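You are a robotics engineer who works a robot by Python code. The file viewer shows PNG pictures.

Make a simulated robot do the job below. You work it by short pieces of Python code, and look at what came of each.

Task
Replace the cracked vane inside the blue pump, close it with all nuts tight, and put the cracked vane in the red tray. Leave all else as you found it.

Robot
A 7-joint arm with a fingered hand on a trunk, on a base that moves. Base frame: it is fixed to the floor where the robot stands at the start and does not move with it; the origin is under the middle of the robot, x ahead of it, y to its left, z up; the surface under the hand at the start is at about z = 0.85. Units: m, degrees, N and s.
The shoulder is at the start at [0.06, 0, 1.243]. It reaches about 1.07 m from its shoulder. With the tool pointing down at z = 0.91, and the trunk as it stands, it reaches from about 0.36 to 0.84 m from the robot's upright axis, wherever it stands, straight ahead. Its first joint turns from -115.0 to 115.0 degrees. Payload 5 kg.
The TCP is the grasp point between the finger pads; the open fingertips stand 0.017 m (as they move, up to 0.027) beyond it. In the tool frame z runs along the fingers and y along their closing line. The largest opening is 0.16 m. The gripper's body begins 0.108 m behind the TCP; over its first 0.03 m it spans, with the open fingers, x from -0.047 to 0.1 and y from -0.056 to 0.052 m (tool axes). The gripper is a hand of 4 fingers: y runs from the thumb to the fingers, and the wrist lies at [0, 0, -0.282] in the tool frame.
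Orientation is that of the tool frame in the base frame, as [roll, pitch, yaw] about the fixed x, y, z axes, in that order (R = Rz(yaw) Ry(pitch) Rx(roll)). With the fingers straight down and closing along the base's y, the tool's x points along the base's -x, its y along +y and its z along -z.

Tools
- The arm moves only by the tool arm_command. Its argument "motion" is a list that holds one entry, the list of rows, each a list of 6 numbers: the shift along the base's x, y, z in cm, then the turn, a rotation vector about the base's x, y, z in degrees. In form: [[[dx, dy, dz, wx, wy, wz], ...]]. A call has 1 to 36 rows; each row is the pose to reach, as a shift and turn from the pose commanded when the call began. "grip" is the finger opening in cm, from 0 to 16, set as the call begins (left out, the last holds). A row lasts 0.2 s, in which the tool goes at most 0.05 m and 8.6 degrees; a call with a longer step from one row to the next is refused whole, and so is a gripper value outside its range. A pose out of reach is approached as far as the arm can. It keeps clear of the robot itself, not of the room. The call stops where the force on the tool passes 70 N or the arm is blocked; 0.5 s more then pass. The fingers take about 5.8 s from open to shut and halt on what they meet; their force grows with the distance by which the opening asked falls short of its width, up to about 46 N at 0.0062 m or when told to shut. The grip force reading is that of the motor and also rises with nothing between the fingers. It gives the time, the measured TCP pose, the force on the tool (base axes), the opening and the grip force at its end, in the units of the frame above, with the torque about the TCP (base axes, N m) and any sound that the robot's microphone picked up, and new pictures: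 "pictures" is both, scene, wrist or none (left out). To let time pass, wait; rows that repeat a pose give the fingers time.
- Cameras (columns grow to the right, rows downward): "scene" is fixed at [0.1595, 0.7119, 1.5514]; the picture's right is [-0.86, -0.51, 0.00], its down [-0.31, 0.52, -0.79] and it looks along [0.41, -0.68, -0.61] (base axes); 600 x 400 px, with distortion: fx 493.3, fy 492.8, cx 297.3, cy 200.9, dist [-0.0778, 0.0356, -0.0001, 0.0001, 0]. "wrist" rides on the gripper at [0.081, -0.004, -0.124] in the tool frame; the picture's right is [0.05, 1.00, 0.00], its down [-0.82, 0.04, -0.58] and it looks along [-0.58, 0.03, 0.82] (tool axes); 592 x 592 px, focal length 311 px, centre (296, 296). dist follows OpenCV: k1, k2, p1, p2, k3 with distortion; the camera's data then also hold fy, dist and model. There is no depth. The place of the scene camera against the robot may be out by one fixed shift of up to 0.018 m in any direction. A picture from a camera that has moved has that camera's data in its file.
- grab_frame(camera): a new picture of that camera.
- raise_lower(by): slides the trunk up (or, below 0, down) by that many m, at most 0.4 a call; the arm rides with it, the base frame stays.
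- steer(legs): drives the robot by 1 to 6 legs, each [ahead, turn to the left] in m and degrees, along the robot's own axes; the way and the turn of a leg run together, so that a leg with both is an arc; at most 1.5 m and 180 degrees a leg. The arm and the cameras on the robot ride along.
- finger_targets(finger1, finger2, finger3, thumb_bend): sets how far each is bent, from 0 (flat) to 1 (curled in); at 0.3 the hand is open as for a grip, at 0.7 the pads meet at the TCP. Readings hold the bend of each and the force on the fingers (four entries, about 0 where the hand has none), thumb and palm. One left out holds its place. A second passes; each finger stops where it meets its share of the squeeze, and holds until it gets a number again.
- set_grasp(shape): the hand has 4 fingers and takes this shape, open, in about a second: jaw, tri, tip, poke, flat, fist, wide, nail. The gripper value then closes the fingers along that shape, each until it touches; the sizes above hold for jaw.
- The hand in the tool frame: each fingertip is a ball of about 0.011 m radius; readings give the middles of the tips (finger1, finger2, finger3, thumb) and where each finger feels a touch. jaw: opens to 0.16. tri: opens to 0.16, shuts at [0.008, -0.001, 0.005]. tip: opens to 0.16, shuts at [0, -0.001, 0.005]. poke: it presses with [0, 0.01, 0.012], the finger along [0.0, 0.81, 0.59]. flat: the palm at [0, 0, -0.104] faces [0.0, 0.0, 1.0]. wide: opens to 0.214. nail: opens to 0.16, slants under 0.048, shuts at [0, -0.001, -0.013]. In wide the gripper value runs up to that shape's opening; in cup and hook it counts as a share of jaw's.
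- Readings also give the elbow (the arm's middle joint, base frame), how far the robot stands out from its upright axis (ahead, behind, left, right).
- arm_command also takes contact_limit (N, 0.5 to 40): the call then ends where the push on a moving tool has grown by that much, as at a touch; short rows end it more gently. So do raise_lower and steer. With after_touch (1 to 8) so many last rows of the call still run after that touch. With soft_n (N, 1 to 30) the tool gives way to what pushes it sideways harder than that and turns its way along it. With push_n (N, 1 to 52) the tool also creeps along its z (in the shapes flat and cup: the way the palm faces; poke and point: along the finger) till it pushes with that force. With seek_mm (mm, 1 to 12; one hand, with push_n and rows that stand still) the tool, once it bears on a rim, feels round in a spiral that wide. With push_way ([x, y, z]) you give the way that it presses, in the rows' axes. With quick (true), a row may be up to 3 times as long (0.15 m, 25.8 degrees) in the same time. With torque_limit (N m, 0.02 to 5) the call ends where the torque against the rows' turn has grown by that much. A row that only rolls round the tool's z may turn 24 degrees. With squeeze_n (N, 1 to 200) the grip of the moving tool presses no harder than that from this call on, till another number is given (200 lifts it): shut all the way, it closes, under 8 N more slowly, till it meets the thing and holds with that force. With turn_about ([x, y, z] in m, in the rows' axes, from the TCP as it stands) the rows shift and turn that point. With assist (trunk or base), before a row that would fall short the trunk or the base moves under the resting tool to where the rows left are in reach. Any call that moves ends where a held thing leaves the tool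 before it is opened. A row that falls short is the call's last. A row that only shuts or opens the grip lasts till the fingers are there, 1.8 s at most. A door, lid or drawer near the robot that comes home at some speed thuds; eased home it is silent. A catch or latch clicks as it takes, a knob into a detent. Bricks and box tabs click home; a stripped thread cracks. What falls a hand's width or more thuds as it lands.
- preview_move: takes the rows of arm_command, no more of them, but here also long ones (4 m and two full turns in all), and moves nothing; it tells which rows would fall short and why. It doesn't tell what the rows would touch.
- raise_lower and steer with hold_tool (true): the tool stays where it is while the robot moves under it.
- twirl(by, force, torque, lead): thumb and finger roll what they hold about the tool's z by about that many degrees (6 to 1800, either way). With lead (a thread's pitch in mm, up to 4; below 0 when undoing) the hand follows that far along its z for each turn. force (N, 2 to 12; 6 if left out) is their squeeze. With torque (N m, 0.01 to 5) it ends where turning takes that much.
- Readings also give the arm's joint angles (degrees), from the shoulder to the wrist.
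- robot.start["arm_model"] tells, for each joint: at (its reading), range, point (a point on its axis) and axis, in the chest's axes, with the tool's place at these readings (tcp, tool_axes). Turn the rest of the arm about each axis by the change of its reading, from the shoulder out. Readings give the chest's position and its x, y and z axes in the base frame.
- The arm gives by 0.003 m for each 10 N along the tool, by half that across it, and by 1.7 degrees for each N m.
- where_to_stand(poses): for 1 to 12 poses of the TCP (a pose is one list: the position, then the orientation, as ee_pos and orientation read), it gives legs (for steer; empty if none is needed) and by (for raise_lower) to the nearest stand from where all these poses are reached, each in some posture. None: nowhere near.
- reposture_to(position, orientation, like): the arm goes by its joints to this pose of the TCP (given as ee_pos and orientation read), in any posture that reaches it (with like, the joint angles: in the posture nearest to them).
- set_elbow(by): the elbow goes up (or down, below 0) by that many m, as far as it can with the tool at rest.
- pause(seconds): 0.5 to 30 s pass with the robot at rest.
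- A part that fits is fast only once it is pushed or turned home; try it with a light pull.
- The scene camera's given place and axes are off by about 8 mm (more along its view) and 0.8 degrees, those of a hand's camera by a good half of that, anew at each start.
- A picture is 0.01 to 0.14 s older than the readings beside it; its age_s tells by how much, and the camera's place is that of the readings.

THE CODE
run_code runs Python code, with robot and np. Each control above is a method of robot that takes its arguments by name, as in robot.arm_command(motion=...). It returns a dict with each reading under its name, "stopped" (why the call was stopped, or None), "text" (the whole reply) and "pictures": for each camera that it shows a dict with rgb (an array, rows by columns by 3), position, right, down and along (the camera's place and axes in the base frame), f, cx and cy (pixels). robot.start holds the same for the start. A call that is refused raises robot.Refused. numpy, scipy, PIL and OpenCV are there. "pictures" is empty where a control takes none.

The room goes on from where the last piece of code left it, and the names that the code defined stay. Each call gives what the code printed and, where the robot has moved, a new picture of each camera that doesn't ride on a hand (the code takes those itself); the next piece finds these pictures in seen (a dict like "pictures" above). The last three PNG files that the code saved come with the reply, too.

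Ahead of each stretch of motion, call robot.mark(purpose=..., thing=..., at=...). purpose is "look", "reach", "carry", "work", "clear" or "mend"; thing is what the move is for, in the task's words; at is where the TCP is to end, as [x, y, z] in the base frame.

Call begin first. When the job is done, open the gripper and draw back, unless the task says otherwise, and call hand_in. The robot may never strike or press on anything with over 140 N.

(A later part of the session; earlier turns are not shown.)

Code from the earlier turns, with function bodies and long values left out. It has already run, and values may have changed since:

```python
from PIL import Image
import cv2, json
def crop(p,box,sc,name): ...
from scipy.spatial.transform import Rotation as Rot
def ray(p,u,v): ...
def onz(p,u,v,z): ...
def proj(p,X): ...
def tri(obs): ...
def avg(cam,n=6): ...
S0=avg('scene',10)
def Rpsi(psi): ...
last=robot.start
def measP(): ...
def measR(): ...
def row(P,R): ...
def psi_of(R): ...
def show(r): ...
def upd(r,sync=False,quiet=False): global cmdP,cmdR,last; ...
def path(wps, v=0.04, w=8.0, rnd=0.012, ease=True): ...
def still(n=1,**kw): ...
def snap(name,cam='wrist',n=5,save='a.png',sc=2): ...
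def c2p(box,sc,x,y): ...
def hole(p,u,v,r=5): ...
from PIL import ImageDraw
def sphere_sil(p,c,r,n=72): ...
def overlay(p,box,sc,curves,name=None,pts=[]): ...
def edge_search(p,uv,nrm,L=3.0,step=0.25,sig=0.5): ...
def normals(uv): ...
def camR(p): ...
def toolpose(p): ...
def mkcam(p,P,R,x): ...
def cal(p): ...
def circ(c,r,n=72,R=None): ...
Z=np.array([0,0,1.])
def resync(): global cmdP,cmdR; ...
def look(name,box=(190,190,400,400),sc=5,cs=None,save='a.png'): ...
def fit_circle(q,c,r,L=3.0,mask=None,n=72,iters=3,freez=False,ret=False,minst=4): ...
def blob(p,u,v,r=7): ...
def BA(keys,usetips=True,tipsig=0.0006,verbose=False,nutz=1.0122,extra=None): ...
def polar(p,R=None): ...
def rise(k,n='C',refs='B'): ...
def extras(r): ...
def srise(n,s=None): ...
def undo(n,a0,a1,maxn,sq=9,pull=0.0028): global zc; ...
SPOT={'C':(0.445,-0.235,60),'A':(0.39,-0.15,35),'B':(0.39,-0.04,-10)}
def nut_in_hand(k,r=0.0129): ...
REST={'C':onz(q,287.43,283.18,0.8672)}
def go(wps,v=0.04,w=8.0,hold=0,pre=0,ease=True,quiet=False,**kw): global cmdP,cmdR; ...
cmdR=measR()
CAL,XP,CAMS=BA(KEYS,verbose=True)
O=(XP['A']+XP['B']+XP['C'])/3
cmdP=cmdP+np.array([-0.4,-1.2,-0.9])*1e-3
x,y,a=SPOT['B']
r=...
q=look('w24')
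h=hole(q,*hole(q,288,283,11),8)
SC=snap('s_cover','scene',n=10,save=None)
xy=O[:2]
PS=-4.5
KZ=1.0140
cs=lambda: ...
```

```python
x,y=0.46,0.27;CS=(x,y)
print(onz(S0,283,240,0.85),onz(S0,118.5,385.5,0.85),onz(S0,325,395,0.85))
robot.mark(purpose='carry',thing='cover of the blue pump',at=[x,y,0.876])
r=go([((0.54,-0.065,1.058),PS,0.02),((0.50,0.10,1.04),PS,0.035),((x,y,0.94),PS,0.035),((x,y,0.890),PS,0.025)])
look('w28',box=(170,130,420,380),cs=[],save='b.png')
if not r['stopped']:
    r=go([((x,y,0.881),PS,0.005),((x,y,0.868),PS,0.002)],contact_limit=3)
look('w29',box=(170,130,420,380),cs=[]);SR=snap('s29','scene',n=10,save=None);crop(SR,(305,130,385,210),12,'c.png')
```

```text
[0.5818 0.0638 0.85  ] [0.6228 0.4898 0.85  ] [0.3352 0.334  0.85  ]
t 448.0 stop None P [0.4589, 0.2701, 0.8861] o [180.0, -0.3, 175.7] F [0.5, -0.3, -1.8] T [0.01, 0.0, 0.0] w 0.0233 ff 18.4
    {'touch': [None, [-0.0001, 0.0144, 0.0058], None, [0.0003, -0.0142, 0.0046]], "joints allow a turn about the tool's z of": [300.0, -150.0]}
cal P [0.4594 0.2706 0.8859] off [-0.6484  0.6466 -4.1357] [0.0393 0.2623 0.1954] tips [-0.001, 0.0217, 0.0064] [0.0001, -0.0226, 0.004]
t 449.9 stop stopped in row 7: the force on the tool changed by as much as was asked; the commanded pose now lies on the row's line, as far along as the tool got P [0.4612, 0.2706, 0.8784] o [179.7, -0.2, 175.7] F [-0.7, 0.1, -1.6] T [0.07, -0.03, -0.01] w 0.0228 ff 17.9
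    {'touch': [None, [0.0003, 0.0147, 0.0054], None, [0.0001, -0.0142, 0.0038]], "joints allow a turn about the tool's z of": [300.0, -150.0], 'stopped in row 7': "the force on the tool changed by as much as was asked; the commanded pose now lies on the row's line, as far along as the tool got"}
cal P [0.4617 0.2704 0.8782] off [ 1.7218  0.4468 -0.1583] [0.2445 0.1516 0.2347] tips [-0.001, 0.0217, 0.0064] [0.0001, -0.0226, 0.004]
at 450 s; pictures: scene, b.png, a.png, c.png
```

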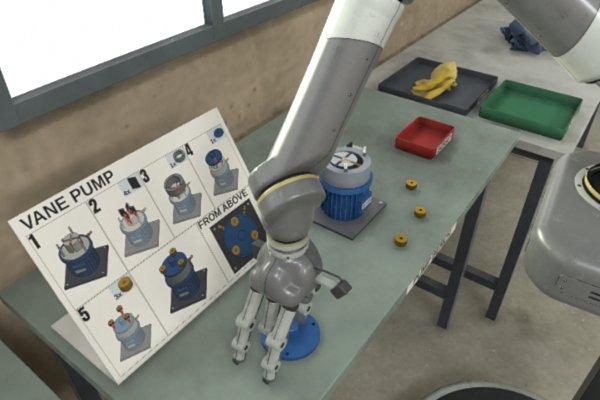

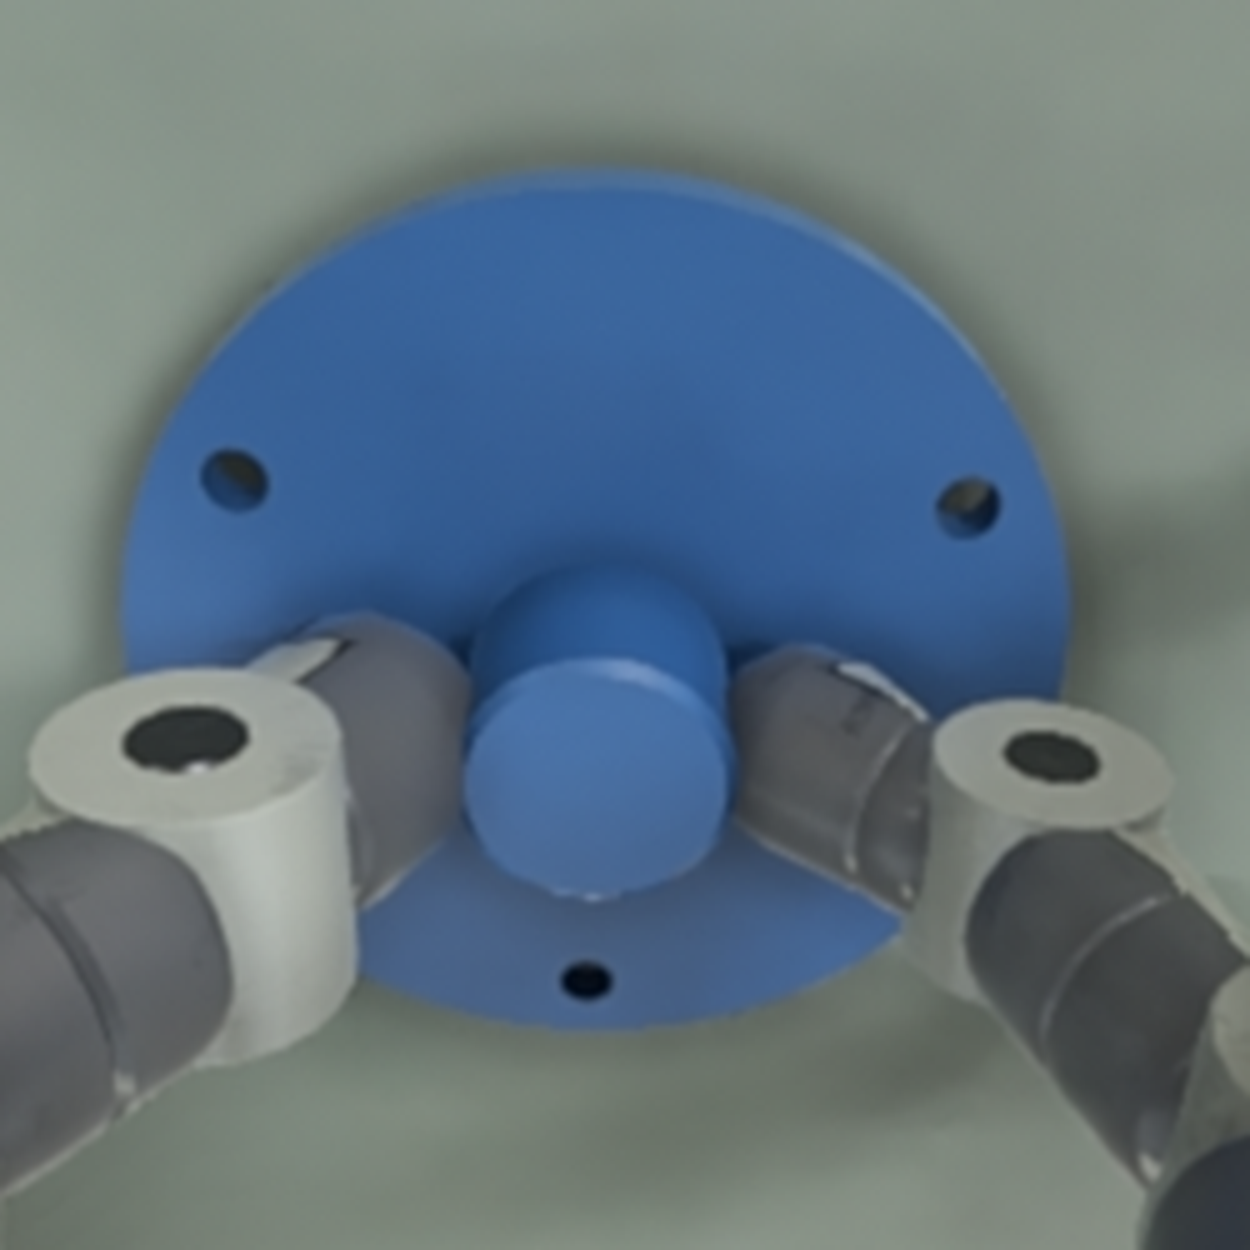

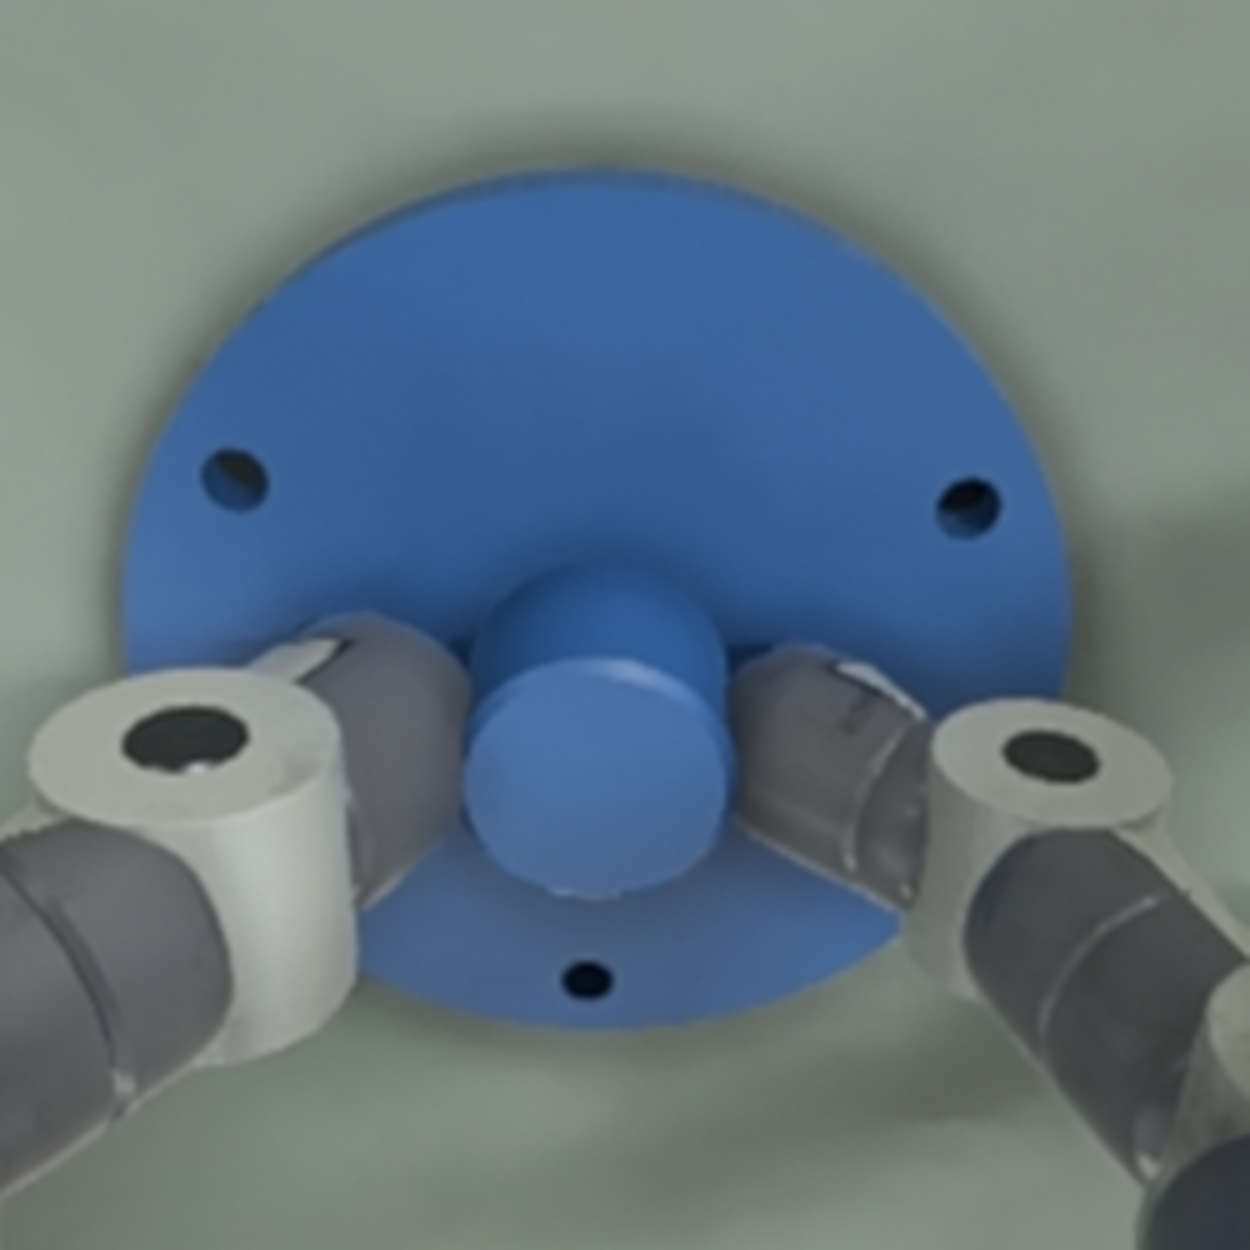

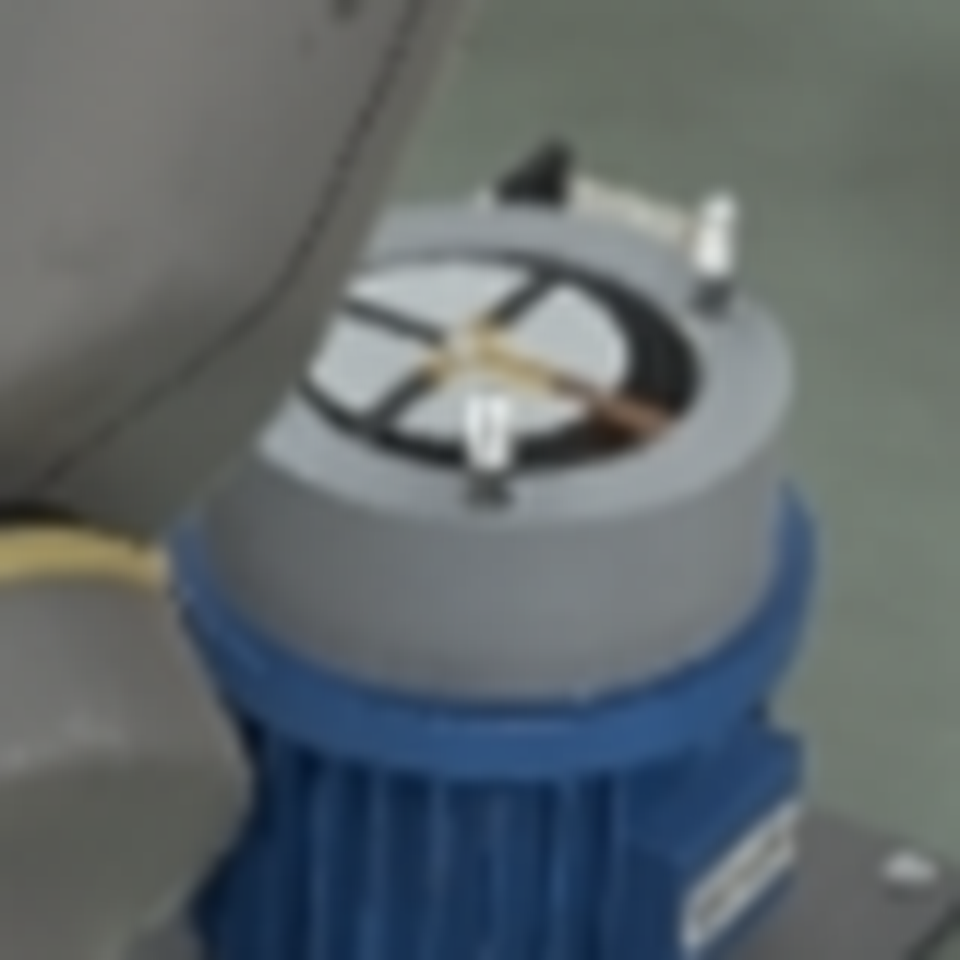

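```python
robot.mark(purpose='clear',thing='cover of the blue pump',at=[x,y,0.878])
go([(cmdP-Z*0.0007,PS)],grip=4.4,ease=False,hold=3)
look('w30',box=(170,130,420,380),cs=[],save=None)
robot.mark(purpose='reach',thing='grey ring of the blue pump',at=[*O[:2],0.978])
go([((x,y,0.92),PS,0.025),((0.48,0.17,1.04),PS),((0.535,-0.04,1.065),PS),((*O[:2],1.048),PS,0.03)])
q=look('w31',box=(195,130,385,320),sc=7,cs=[]);SR=snap('s31','scene',n=10,save=None);crop(SR,(305,130,385,210),12,'c.png')
```

```text
t 452.0 stop None P [0.4605, 0.269, 0.877] o [179.8, -0.2, 175.6] F [-0.4, 0.0, 2.0] T [-0.03, -0.03, 0.0] w 0.0423 ff 0.0
    {'mean force': [-0.05, -0.37, 0.27], 'touch': [None, [-0.0014, 0.0301, 0.0185], None, [-0.0019, -0.0371, 0.0182]], "joints allow a turn about the tool's z of": [300.0, -150.0]}
cal P [0.4608 0.2697 0.8765] off [ 0.7868 -0.298  -1.2141] [0.1233 0.0916 0.2156] tips [-0.0004, 0.0323, 0.0061] [0.0002, -0.0327, 0.0035]
t 455.2 stop None P [0.5451, -0.0769, 1.0467] o [179.7, -0.3, 175.7] F [-0.4, 0.3, -0.4] T [0.05, -0.02, 0.0] w 0.044 ff 0.1
    {"joints allow a turn about the tool's z of": [360.0, -90.0]}
cal P [ 0.545  -0.077   1.0465] off [ 1.2096  1.3499 -1.4606] [0.3158 0.1493 0.2087] tips [0.0002, 0.0327, 0.0058] [-0.0006, -0.0343, 0.0038]
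at 455 s; pictures: scene, a.png, c.png
```

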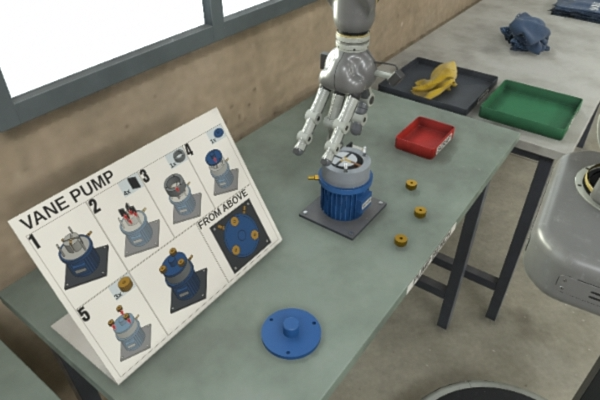

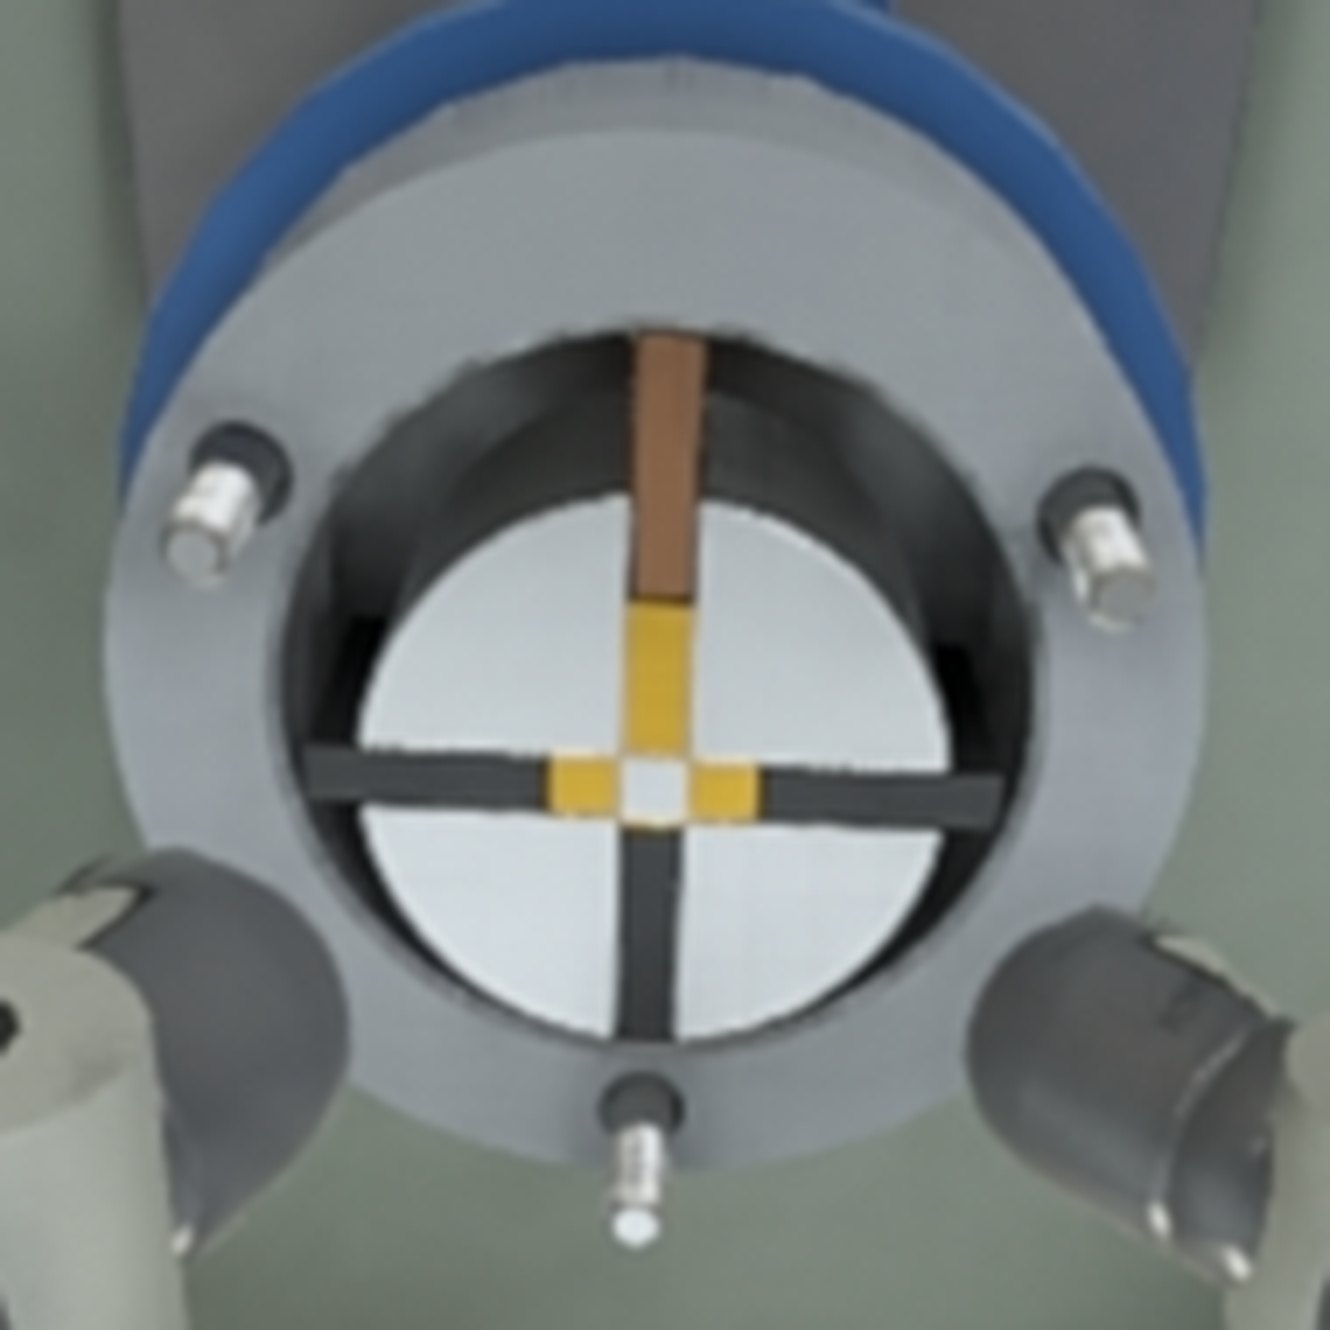

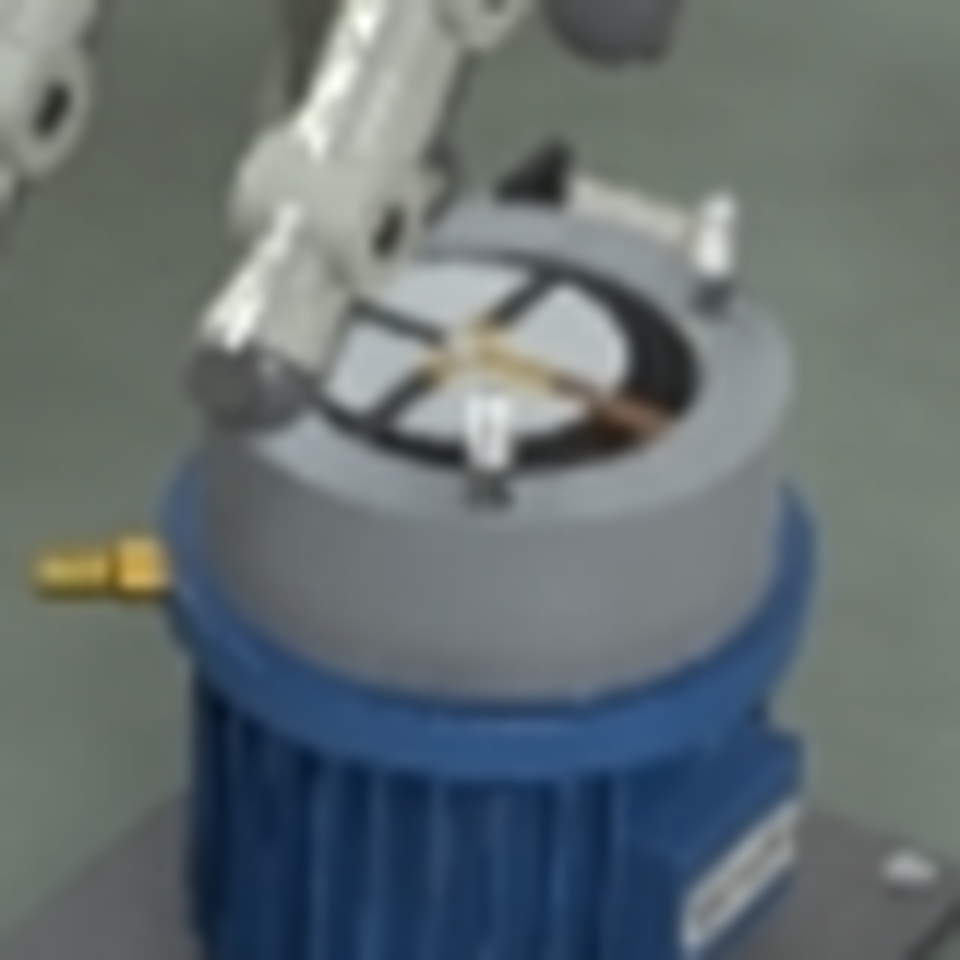

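```python
TH=np.degrees(np.arctan2(*(XP['A']-O)[1::-1]));print(O,TH,np.linalg.norm(XP['A']-O))
RP=Rot.from_euler('z',TH,degrees=True)
def PW(a,b,z): return np.array([*(O+RP.apply([a,b,0]))[:2],z])
def toP(X): 
    Y=RP.inv().apply(np.array(X)-[O[0],O[1],0]);return Y
def rect(q,z,c=None,half=0.06,res=0.0001,th=None,grid=0.01,gamma=1):
    c=O if c is None else c;R=RP if th is None else Rot.from_euler('z',th,degrees=True);n=int(2*half/res);g=(np.arange(n)-n/2+0.5)*res
    A,B=np.meshgrid(g,g,indexing='ij');X=R.apply(np.stack([A.ravel(),B.ravel(),0*A.ravel()],1))+[c[0],c[1],z];uv=proj(q,X).reshape(n,n,2).astype(np.float32)
    im=cv2.remap(q['rgb'],uv[...,0],uv[...,1],cv2.INTER_CUBIC);im=Image.fromarray((255*(im/255)**gamma).astype(np.uint8));d=ImageDraw.Draw(im)
    for a in np.arange(-half,half+1e-9,grid):
        for b in np.arange(-half,half+1e-9,grid):
            X,Y=b/res+n/2,a/res+n/2;k=8 if abs(a)+abs(b)<1e-6 else 3;d.line((X-k,Y,X+k,Y),fill='red');d.line((X,Y-k,X,Y+k),fill='red')
    return im
ST={}
ST['w25']={n:c2p((170,130),5,*v) for n,v in dict(C=(251,431),B=(938,459),A=(582,917)).items()}
ST['w26']={n:c2p((170,130),5,*v) for n,v in dict(C=(206,528),B=(995,559),A=(585,1050)).items()}
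ST['w31']={n:c2p((195,130),7,*v) for n,v in dict(C=(196,555),B=(1121,596),A=(636,1225)).items()}
ST['w23']={n:c2p((190,190),5,*v) for n,v in dict(A=(351,875)).items()}
ST['w22']={n:c2p((170,130),5,*v) for n,v in dict(C=(680,1114)).items()}
for n in 'ABC': print(n,tri([(cal(k),*ST[k][n]) for k in ST if n in ST[k]]),XP[n])
for k in('w25','w26','w31'): print(k,[toP(onz(cal(k),*ST[k][n],1.0058))[:2]*1e3 for n in 'ABC'])
rect(cal('w31'),0.987).save('a.png')
```

```text
[ 0.5438 -0.0783  1.0117] -4.573211766813547 0.042821111768325835
A (array([ 0.5868, -0.0814,  1.0063]), [np.float64(0.0005254392946125795), np.float64(0.0005287225674949765), np.float64(0.0005720102581145161), np.float64(0.000523237321545848)]) [ 0.5865 -0.0818  1.0117]
B (array([ 0.5276, -0.0382,  1.0006]), [np.float64(0.0005104292990361477), np.float64(0.00012691536276599312), np.float64(0.00039829276027683407)]) [ 0.5254 -0.0397  1.0116]
C (array([ 0.5198, -0.1136,  1.0056]), [np.float64(0.0005463539710615135), np.float64(0.0005729240955991837), np.float64(0.000998599969806308), np.float64(0.0003150555778620142)]) [ 0.5195 -0.1136  1.0117]
w25 [array([42.8597,  0.2169]), array([-21.8298,  37.3179]), array([-21.7858, -37.1139])]
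w26 [array([43.1158, -0.0399]), array([-21.5781,  37.3313]), array([-21.6235, -37.4016])]
w31 [array([43.8702,  0.8477]), array([-20.8734,  37.8813]), array([-20.5928, -36.205 ])]
at 455 s; pictures: a.png
```

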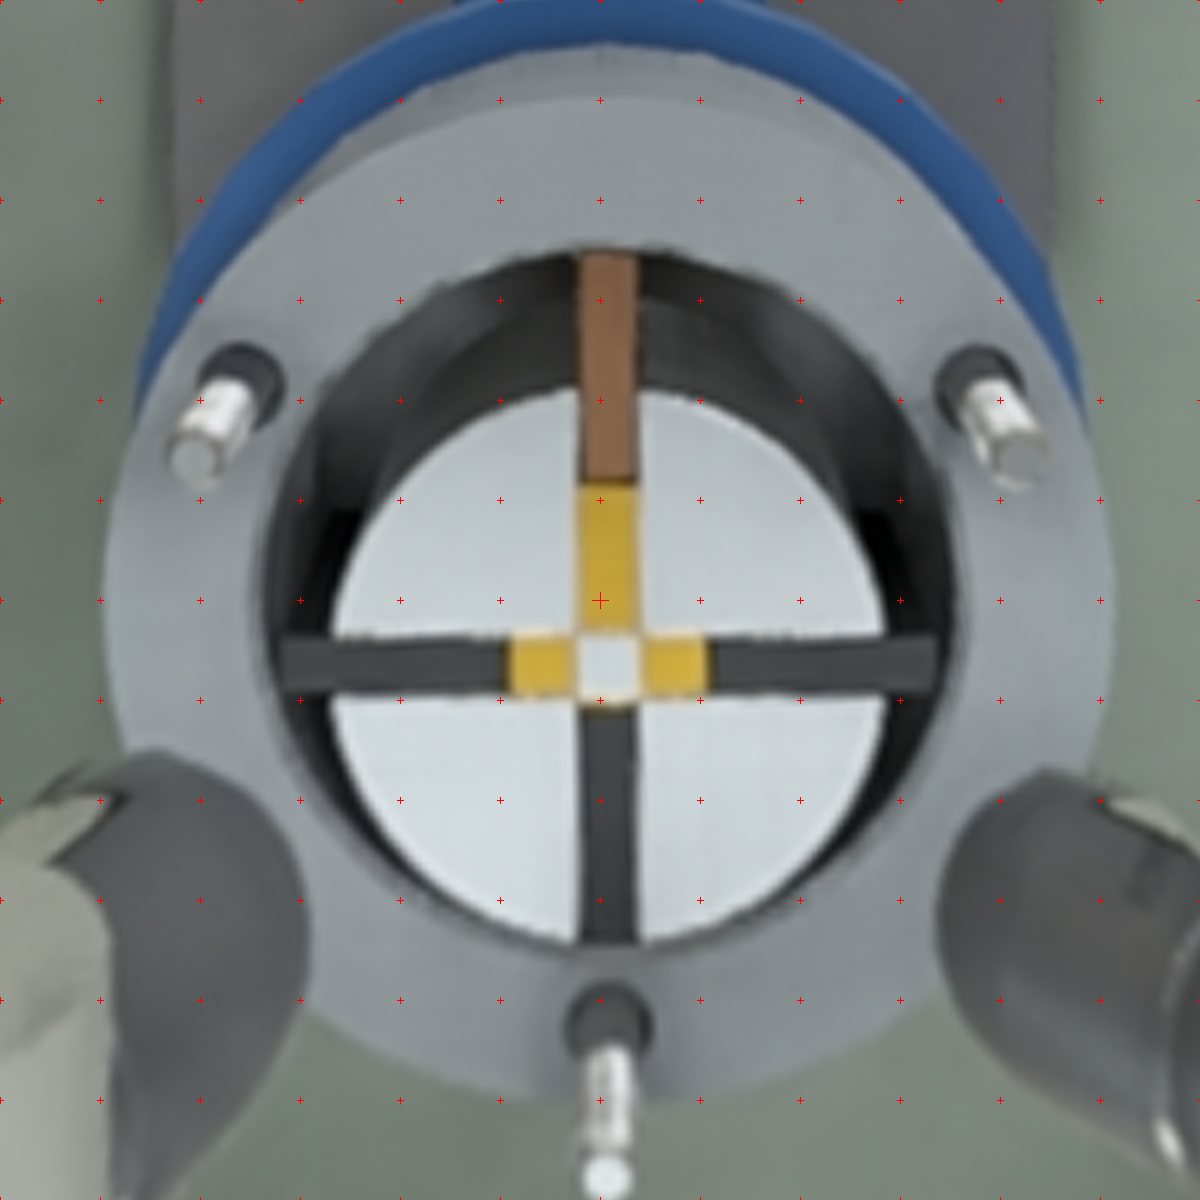

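```python
STUD={n:PW(0.0431*np.cos(t),0.0431*np.sin(t),1.0058) for n,t in zip('ABC',np.radians([0,120,240]))}
upd(robot.set_grasp(shape='jaw'))
RZ=0.979
cmdR=Rot.from_rotvec([0.25,0.13,0.1],degrees=True)*cmdR;cmdP=cmdP+np.array([0.2,0.3,-0.7])*1e-3
go([((*O[:2],1.0),PS,0.02),((*O[:2],RZ),PS,0.01)],grip=14)
q=look('w32',box=(40,130,560,400),sc=2.6,cs=[np.array(list(STUD.values()))],save='b.png');print(last['fingertips'])
if np.linalg.norm(last['wrist_force'])<4:
    still(4,grip=0,squeeze_n=28);print(last['fingertips'],last['finger forces'])
q=look('w33',box=(40,130,560,400),sc=2.6,cs=[np.array(list(STUD.values()))])
```

```text
t 456.1 stop None P [0.545, -0.0767, 1.0467] o [179.8, -0.2, 175.7] F [-0.4, 0.4, 0.6] T [0.03, 0.03, 0.01] w 0.1594 ff 0.1
t 457.8 stop None P [0.5437, -0.079, 0.9777] o [-179.7, 0.0, 175.7] F [0.4, 0.1, -0.2] T [-0.01, -0.01, 0.01] w 0.1368 ff 0.0
    {"joints allow a turn about the tool's z of": [360.0, -100.0]}
cal P [ 0.5435 -0.0786  0.9776] off [-0.2814 -0.2072 -1.4308] [-0.2375  0.0507  0.2678] tips [0.0, 0.0799, 0.0079] [0.0002, -0.0827, 0.0038]
[[0.0303, 0.0793, 0.006], [0.0, 0.0799, 0.0079], [-0.0307, 0.0802, 0.0059], [0.0002, -0.0827, 0.0038]]
t 460.9 stop None P [0.5437, -0.0794, 0.9777] o [-179.8, 0.0, 175.7] F [-0.4, -0.8, 0.1] T [0.04, 0.05, 0.02] w 0.0881 ff 28.1
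    {'mean force': [-0.08, -0.01, 0.17], 'touch': [[0.026, 0.0432, 0.0066], [0.0005, 0.051, 0.0058], [-0.0253, 0.0436, 0.0054], [-0.0003, -0.0508, 0.0037]], "joints allow a turn about the tool's z of": [360.0, -100.0]}
[[0.0301, 0.05, 0.0061], [0.0001, 0.0579, 0.0059], [-0.0299, 0.0508, 0.0059], [0.0, -0.0591, 0.0048]] [9.7, 9.5, 9.0, 0.0, 28.9, 0.0]
cal P [ 0.5436 -0.0789  0.9776] off [-0.2368 -0.5723 -1.436 ] [-0.1681  0.0558  0.2816] tips [0.0001, 0.0579, 0.0059] [0.0, -0.0591, 0.0048]
at 461 s; pictures: scene, b.png, a.png
```

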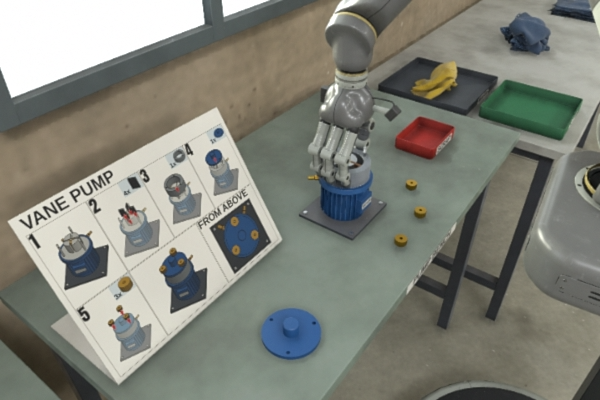

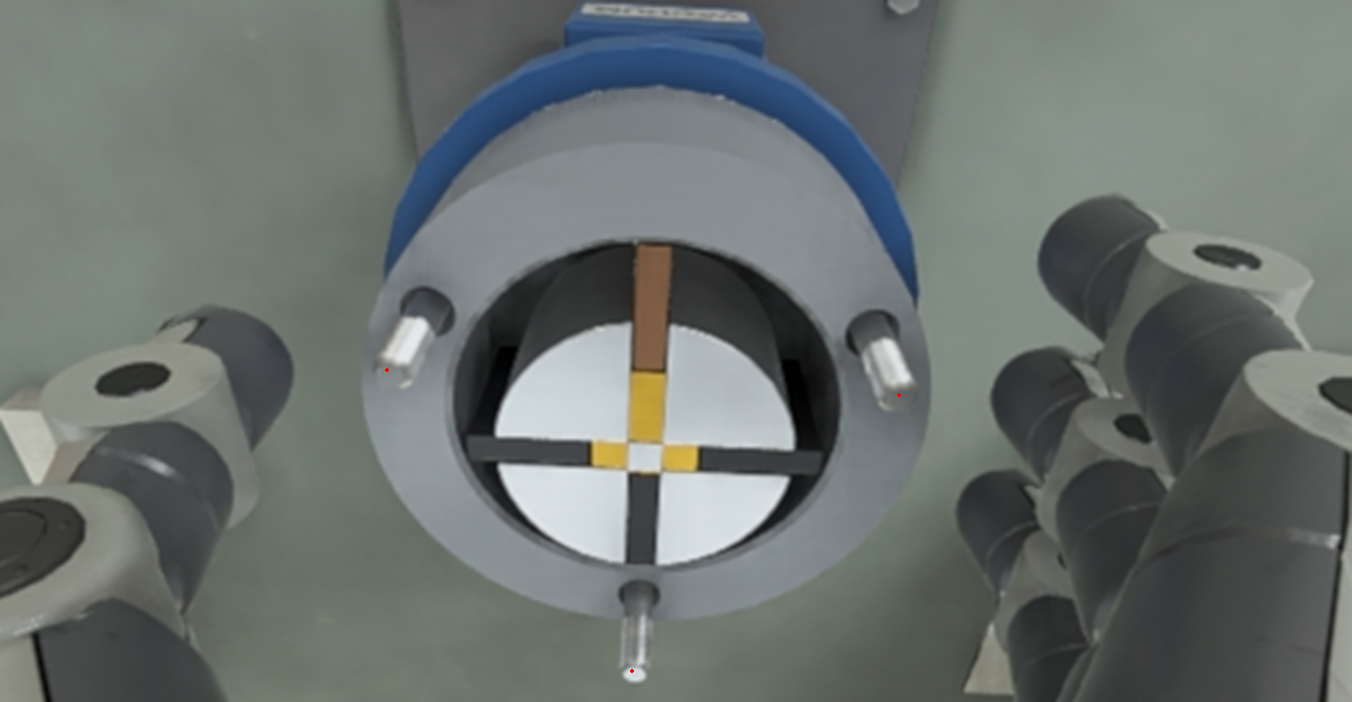

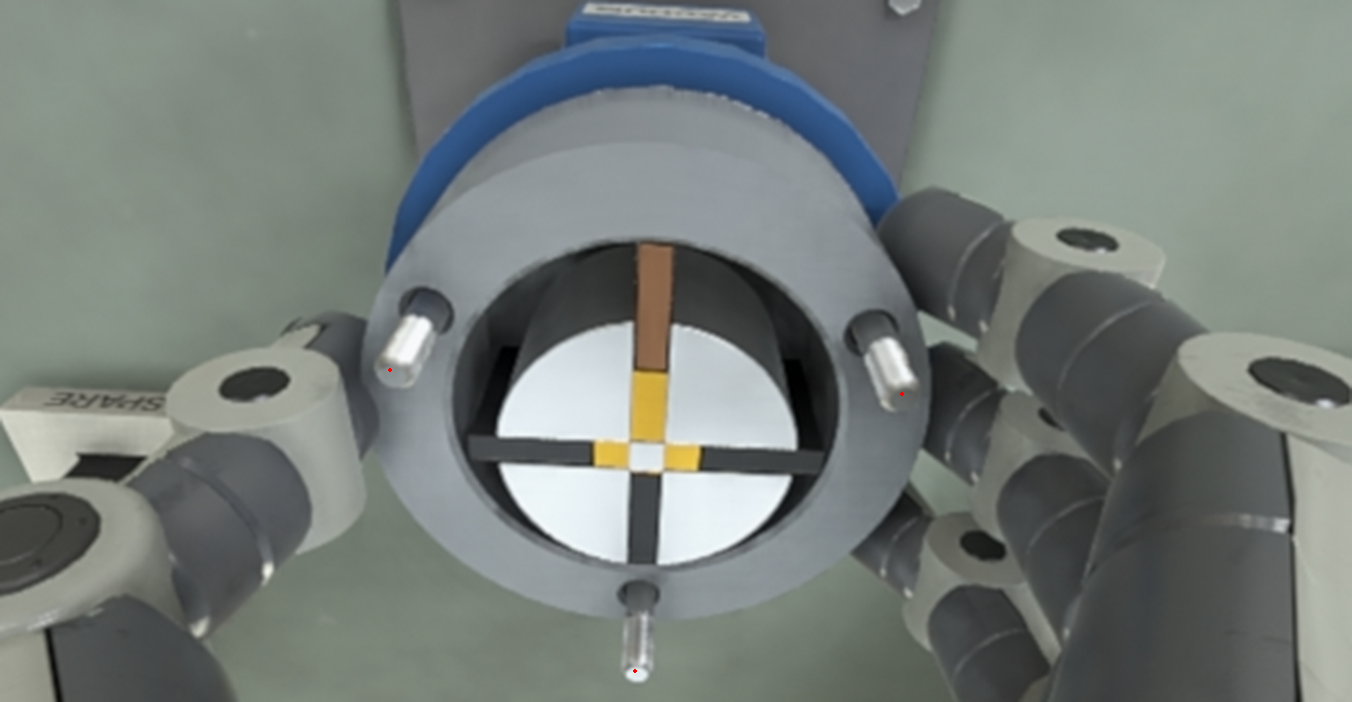

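```python
RS=(0.47,0.10)
robot.mark(purpose='carry',thing='grey ring of the blue pump',at=[*RS,0.877])
go([((O[0],O[1]+0.0002,RZ+0.026),PS,0.004)],contact_limit=16,hold=2)
q=look('w34',box=(150,130,430,410),sc=4.5,cs=[np.array(list(STUD.values()))])
```

```text
t 463.1 stop None P [0.5425, -0.0788, 1.0047] o [-179.7, 0.0, 175.7] F [-0.6, -0.5, -3.3] T [-0.01, 0.02, 0.02] w 0.0881 ff 28.1
    {'mean force': [-1.6, -0.63, -4.17], 'touch': [[0.0252, 0.0432, 0.0061], [0.0006, 0.0512, 0.0058], [-0.0259, 0.0438, 0.006], [0.0, -0.05, 0.0042]], "joints allow a turn about the tool's z of": [360.0, -100.0]}
cal P [ 0.5429 -0.0785  1.0042] off [-0.9309 -0.4022 -0.7969] [-0.2198  0.0023  0.1768] tips [0.0001, 0.0579, 0.0059] [0.0, -0.0591, 0.0048]
at 463 s; pictures: scene, a.png
```

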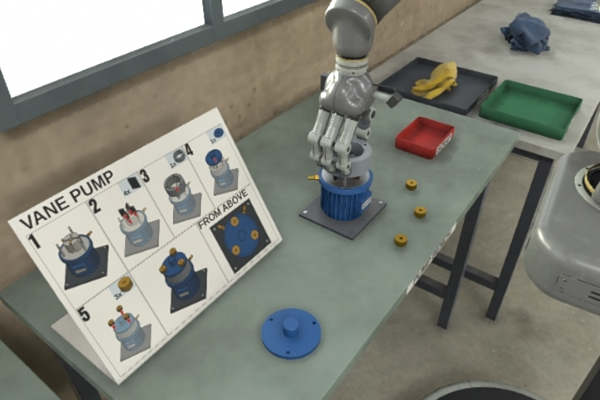

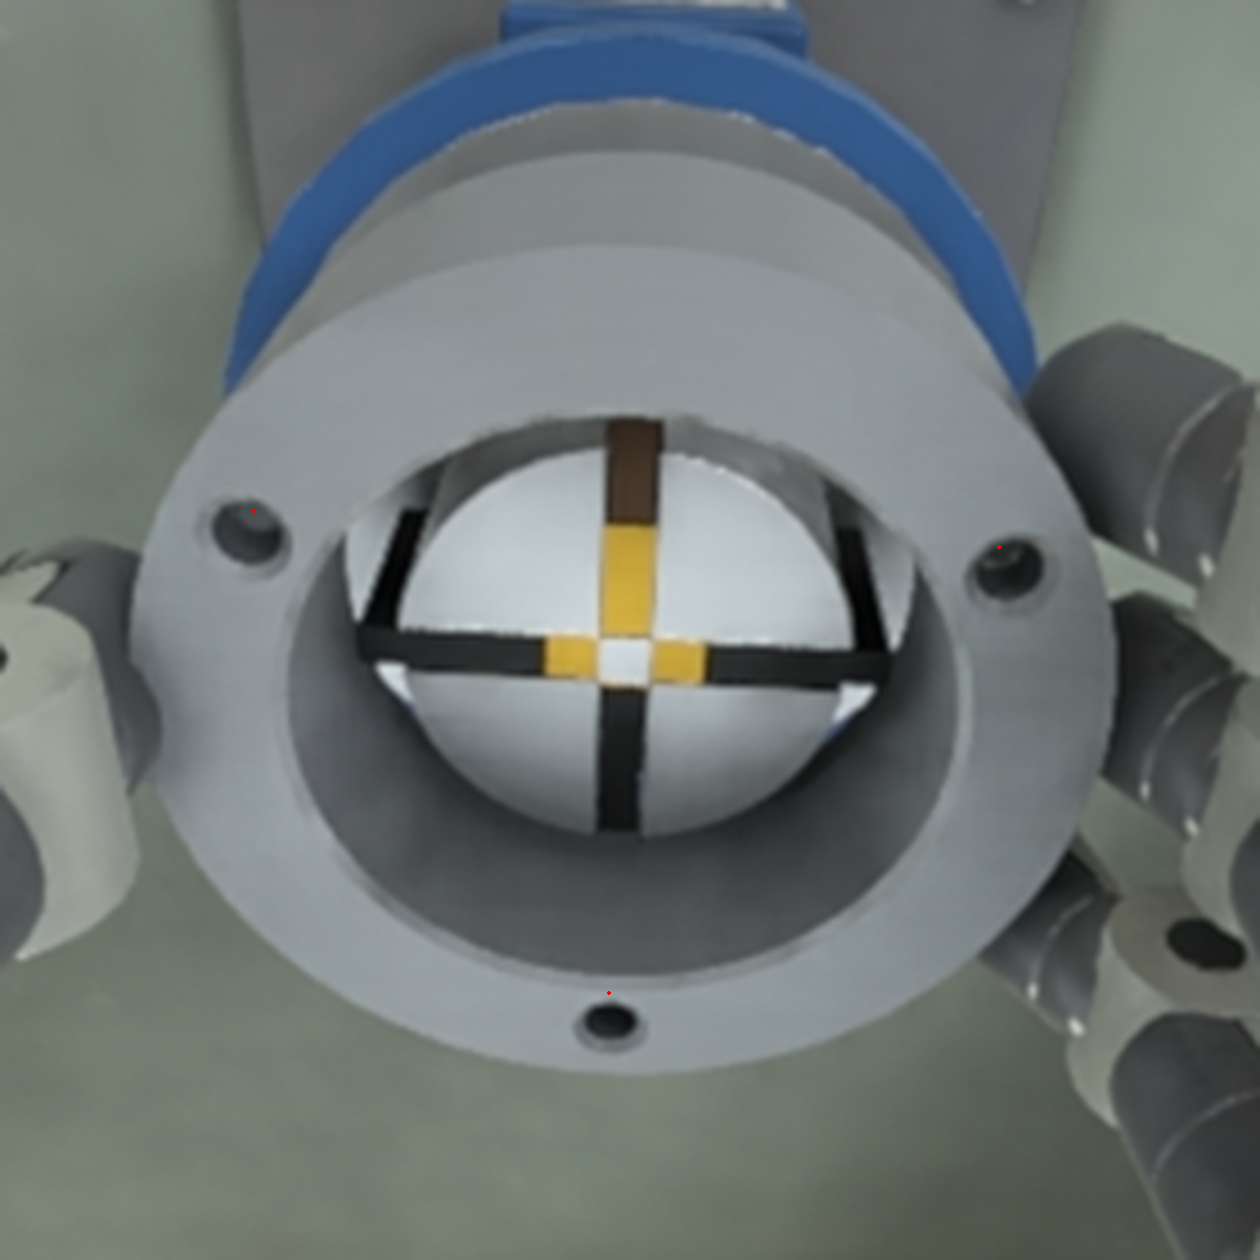

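```python
r=go([((O[0],O[1]+0.0002,RZ+0.064),PS,0.005)],contact_limit=12,hold=2)
q=look('w35',box=(150,130,430,410),sc=4.5,cs=[np.array(list(STUD.values()))],save='b.png');crop(snap('s35','scene',n=8,save=None),(300,110,400,210),10,'c.png')
x,y=RS
if not r['stopped'] and abs(r['mean force'][2]+4)<1.5 and np.hypot(*r['mean force'][:2])<1:
    r=go([((0.543,-0.07,1.062),PS,0.015),((0.50,0.05,1.06),PS,0.03),((x,y,1.0),PS,0.03),((x,y,0.893),PS,0.028)])
    if not r['stopped']: r=go([((x,y,0.883),PS,0.005),((x,y,0.868),PS,0.002)],contact_limit=5)
    look('w36',box=(150,130,430,410),sc=4.5,cs=[])
```

```text
t 465.6 stop None P [0.5444, -0.0797, 1.0428] o [-179.7, 0.0, 175.7] F [0.6, 0.6, -3.4] T [0.0, -0.01, 0.01] w 0.0881 ff 27.9
    {'mean force': [-0.27, 0.18, -3.98], 'touch': [[0.0261, 0.0441, 0.0066], [0.0003, 0.0512, 0.006], [-0.0261, 0.044, 0.0056], [-0.0002, -0.05, 0.0036]], "joints allow a turn about the tool's z of": [360.0, -100.0]}
cal P [ 0.5451 -0.0795  1.0424] off [ 1.3208 -1.3719 -0.5954] [-0.2709  0.0019  0.2271] tips [-0.0002, 0.0592, 0.0064] [0.0, -0.0591, 0.0048]
t 468.7 stop None P [0.4705, 0.0977, 0.8931] o [-179.7, 0.0, 175.7] F [-0.3, -0.3, -4.0] T [0.04, -0.01, -0.01] w 0.0885 ff 28.1
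    {'touch': [[0.0264, 0.0434, 0.0053], [0.0005, 0.0508, 0.006], [-0.0264, 0.0443, 0.0059], [-0.0011, -0.05, 0.0042]], "joints allow a turn about the tool's z of": [330.0, -140.0]}
t 470.7 stop stopped in row 7: the force on the tool changed by as much as was asked; the commanded pose now lies on the row's line, as far along as the tool got P [0.4715, 0.0989, 0.8787] o [-179.8, 0.0, 175.7] F [-0.9, 0.0, -1.5] T [0.04, 0.03, 0.0] w 0.0886 ff 28.0
    {'touch': [[0.0259, 0.0431, 0.0063], [0.0006, 0.0514, 0.0056], [-0.0269, 0.0446, 0.0062], [0.0003, -0.0505, 0.0038]], "joints allow a turn about the tool's z of": [320.0, -140.0], 'stopped in row 7': "the force on the tool changed by as much as was asked; the commanded pose now lies on the row's line, as far along as the tool got"}
cal P [0.4715 0.0987 0.8785] off [ 1.5126 -1.3498 -0.1783] [-0.1686 -0.025   0.1644] tips [-0.0002, 0.0592, 0.0064] [0.0, -0.0591, 0.0048]
at 471 s; pictures: scene, b.png, c.png, a.png
```

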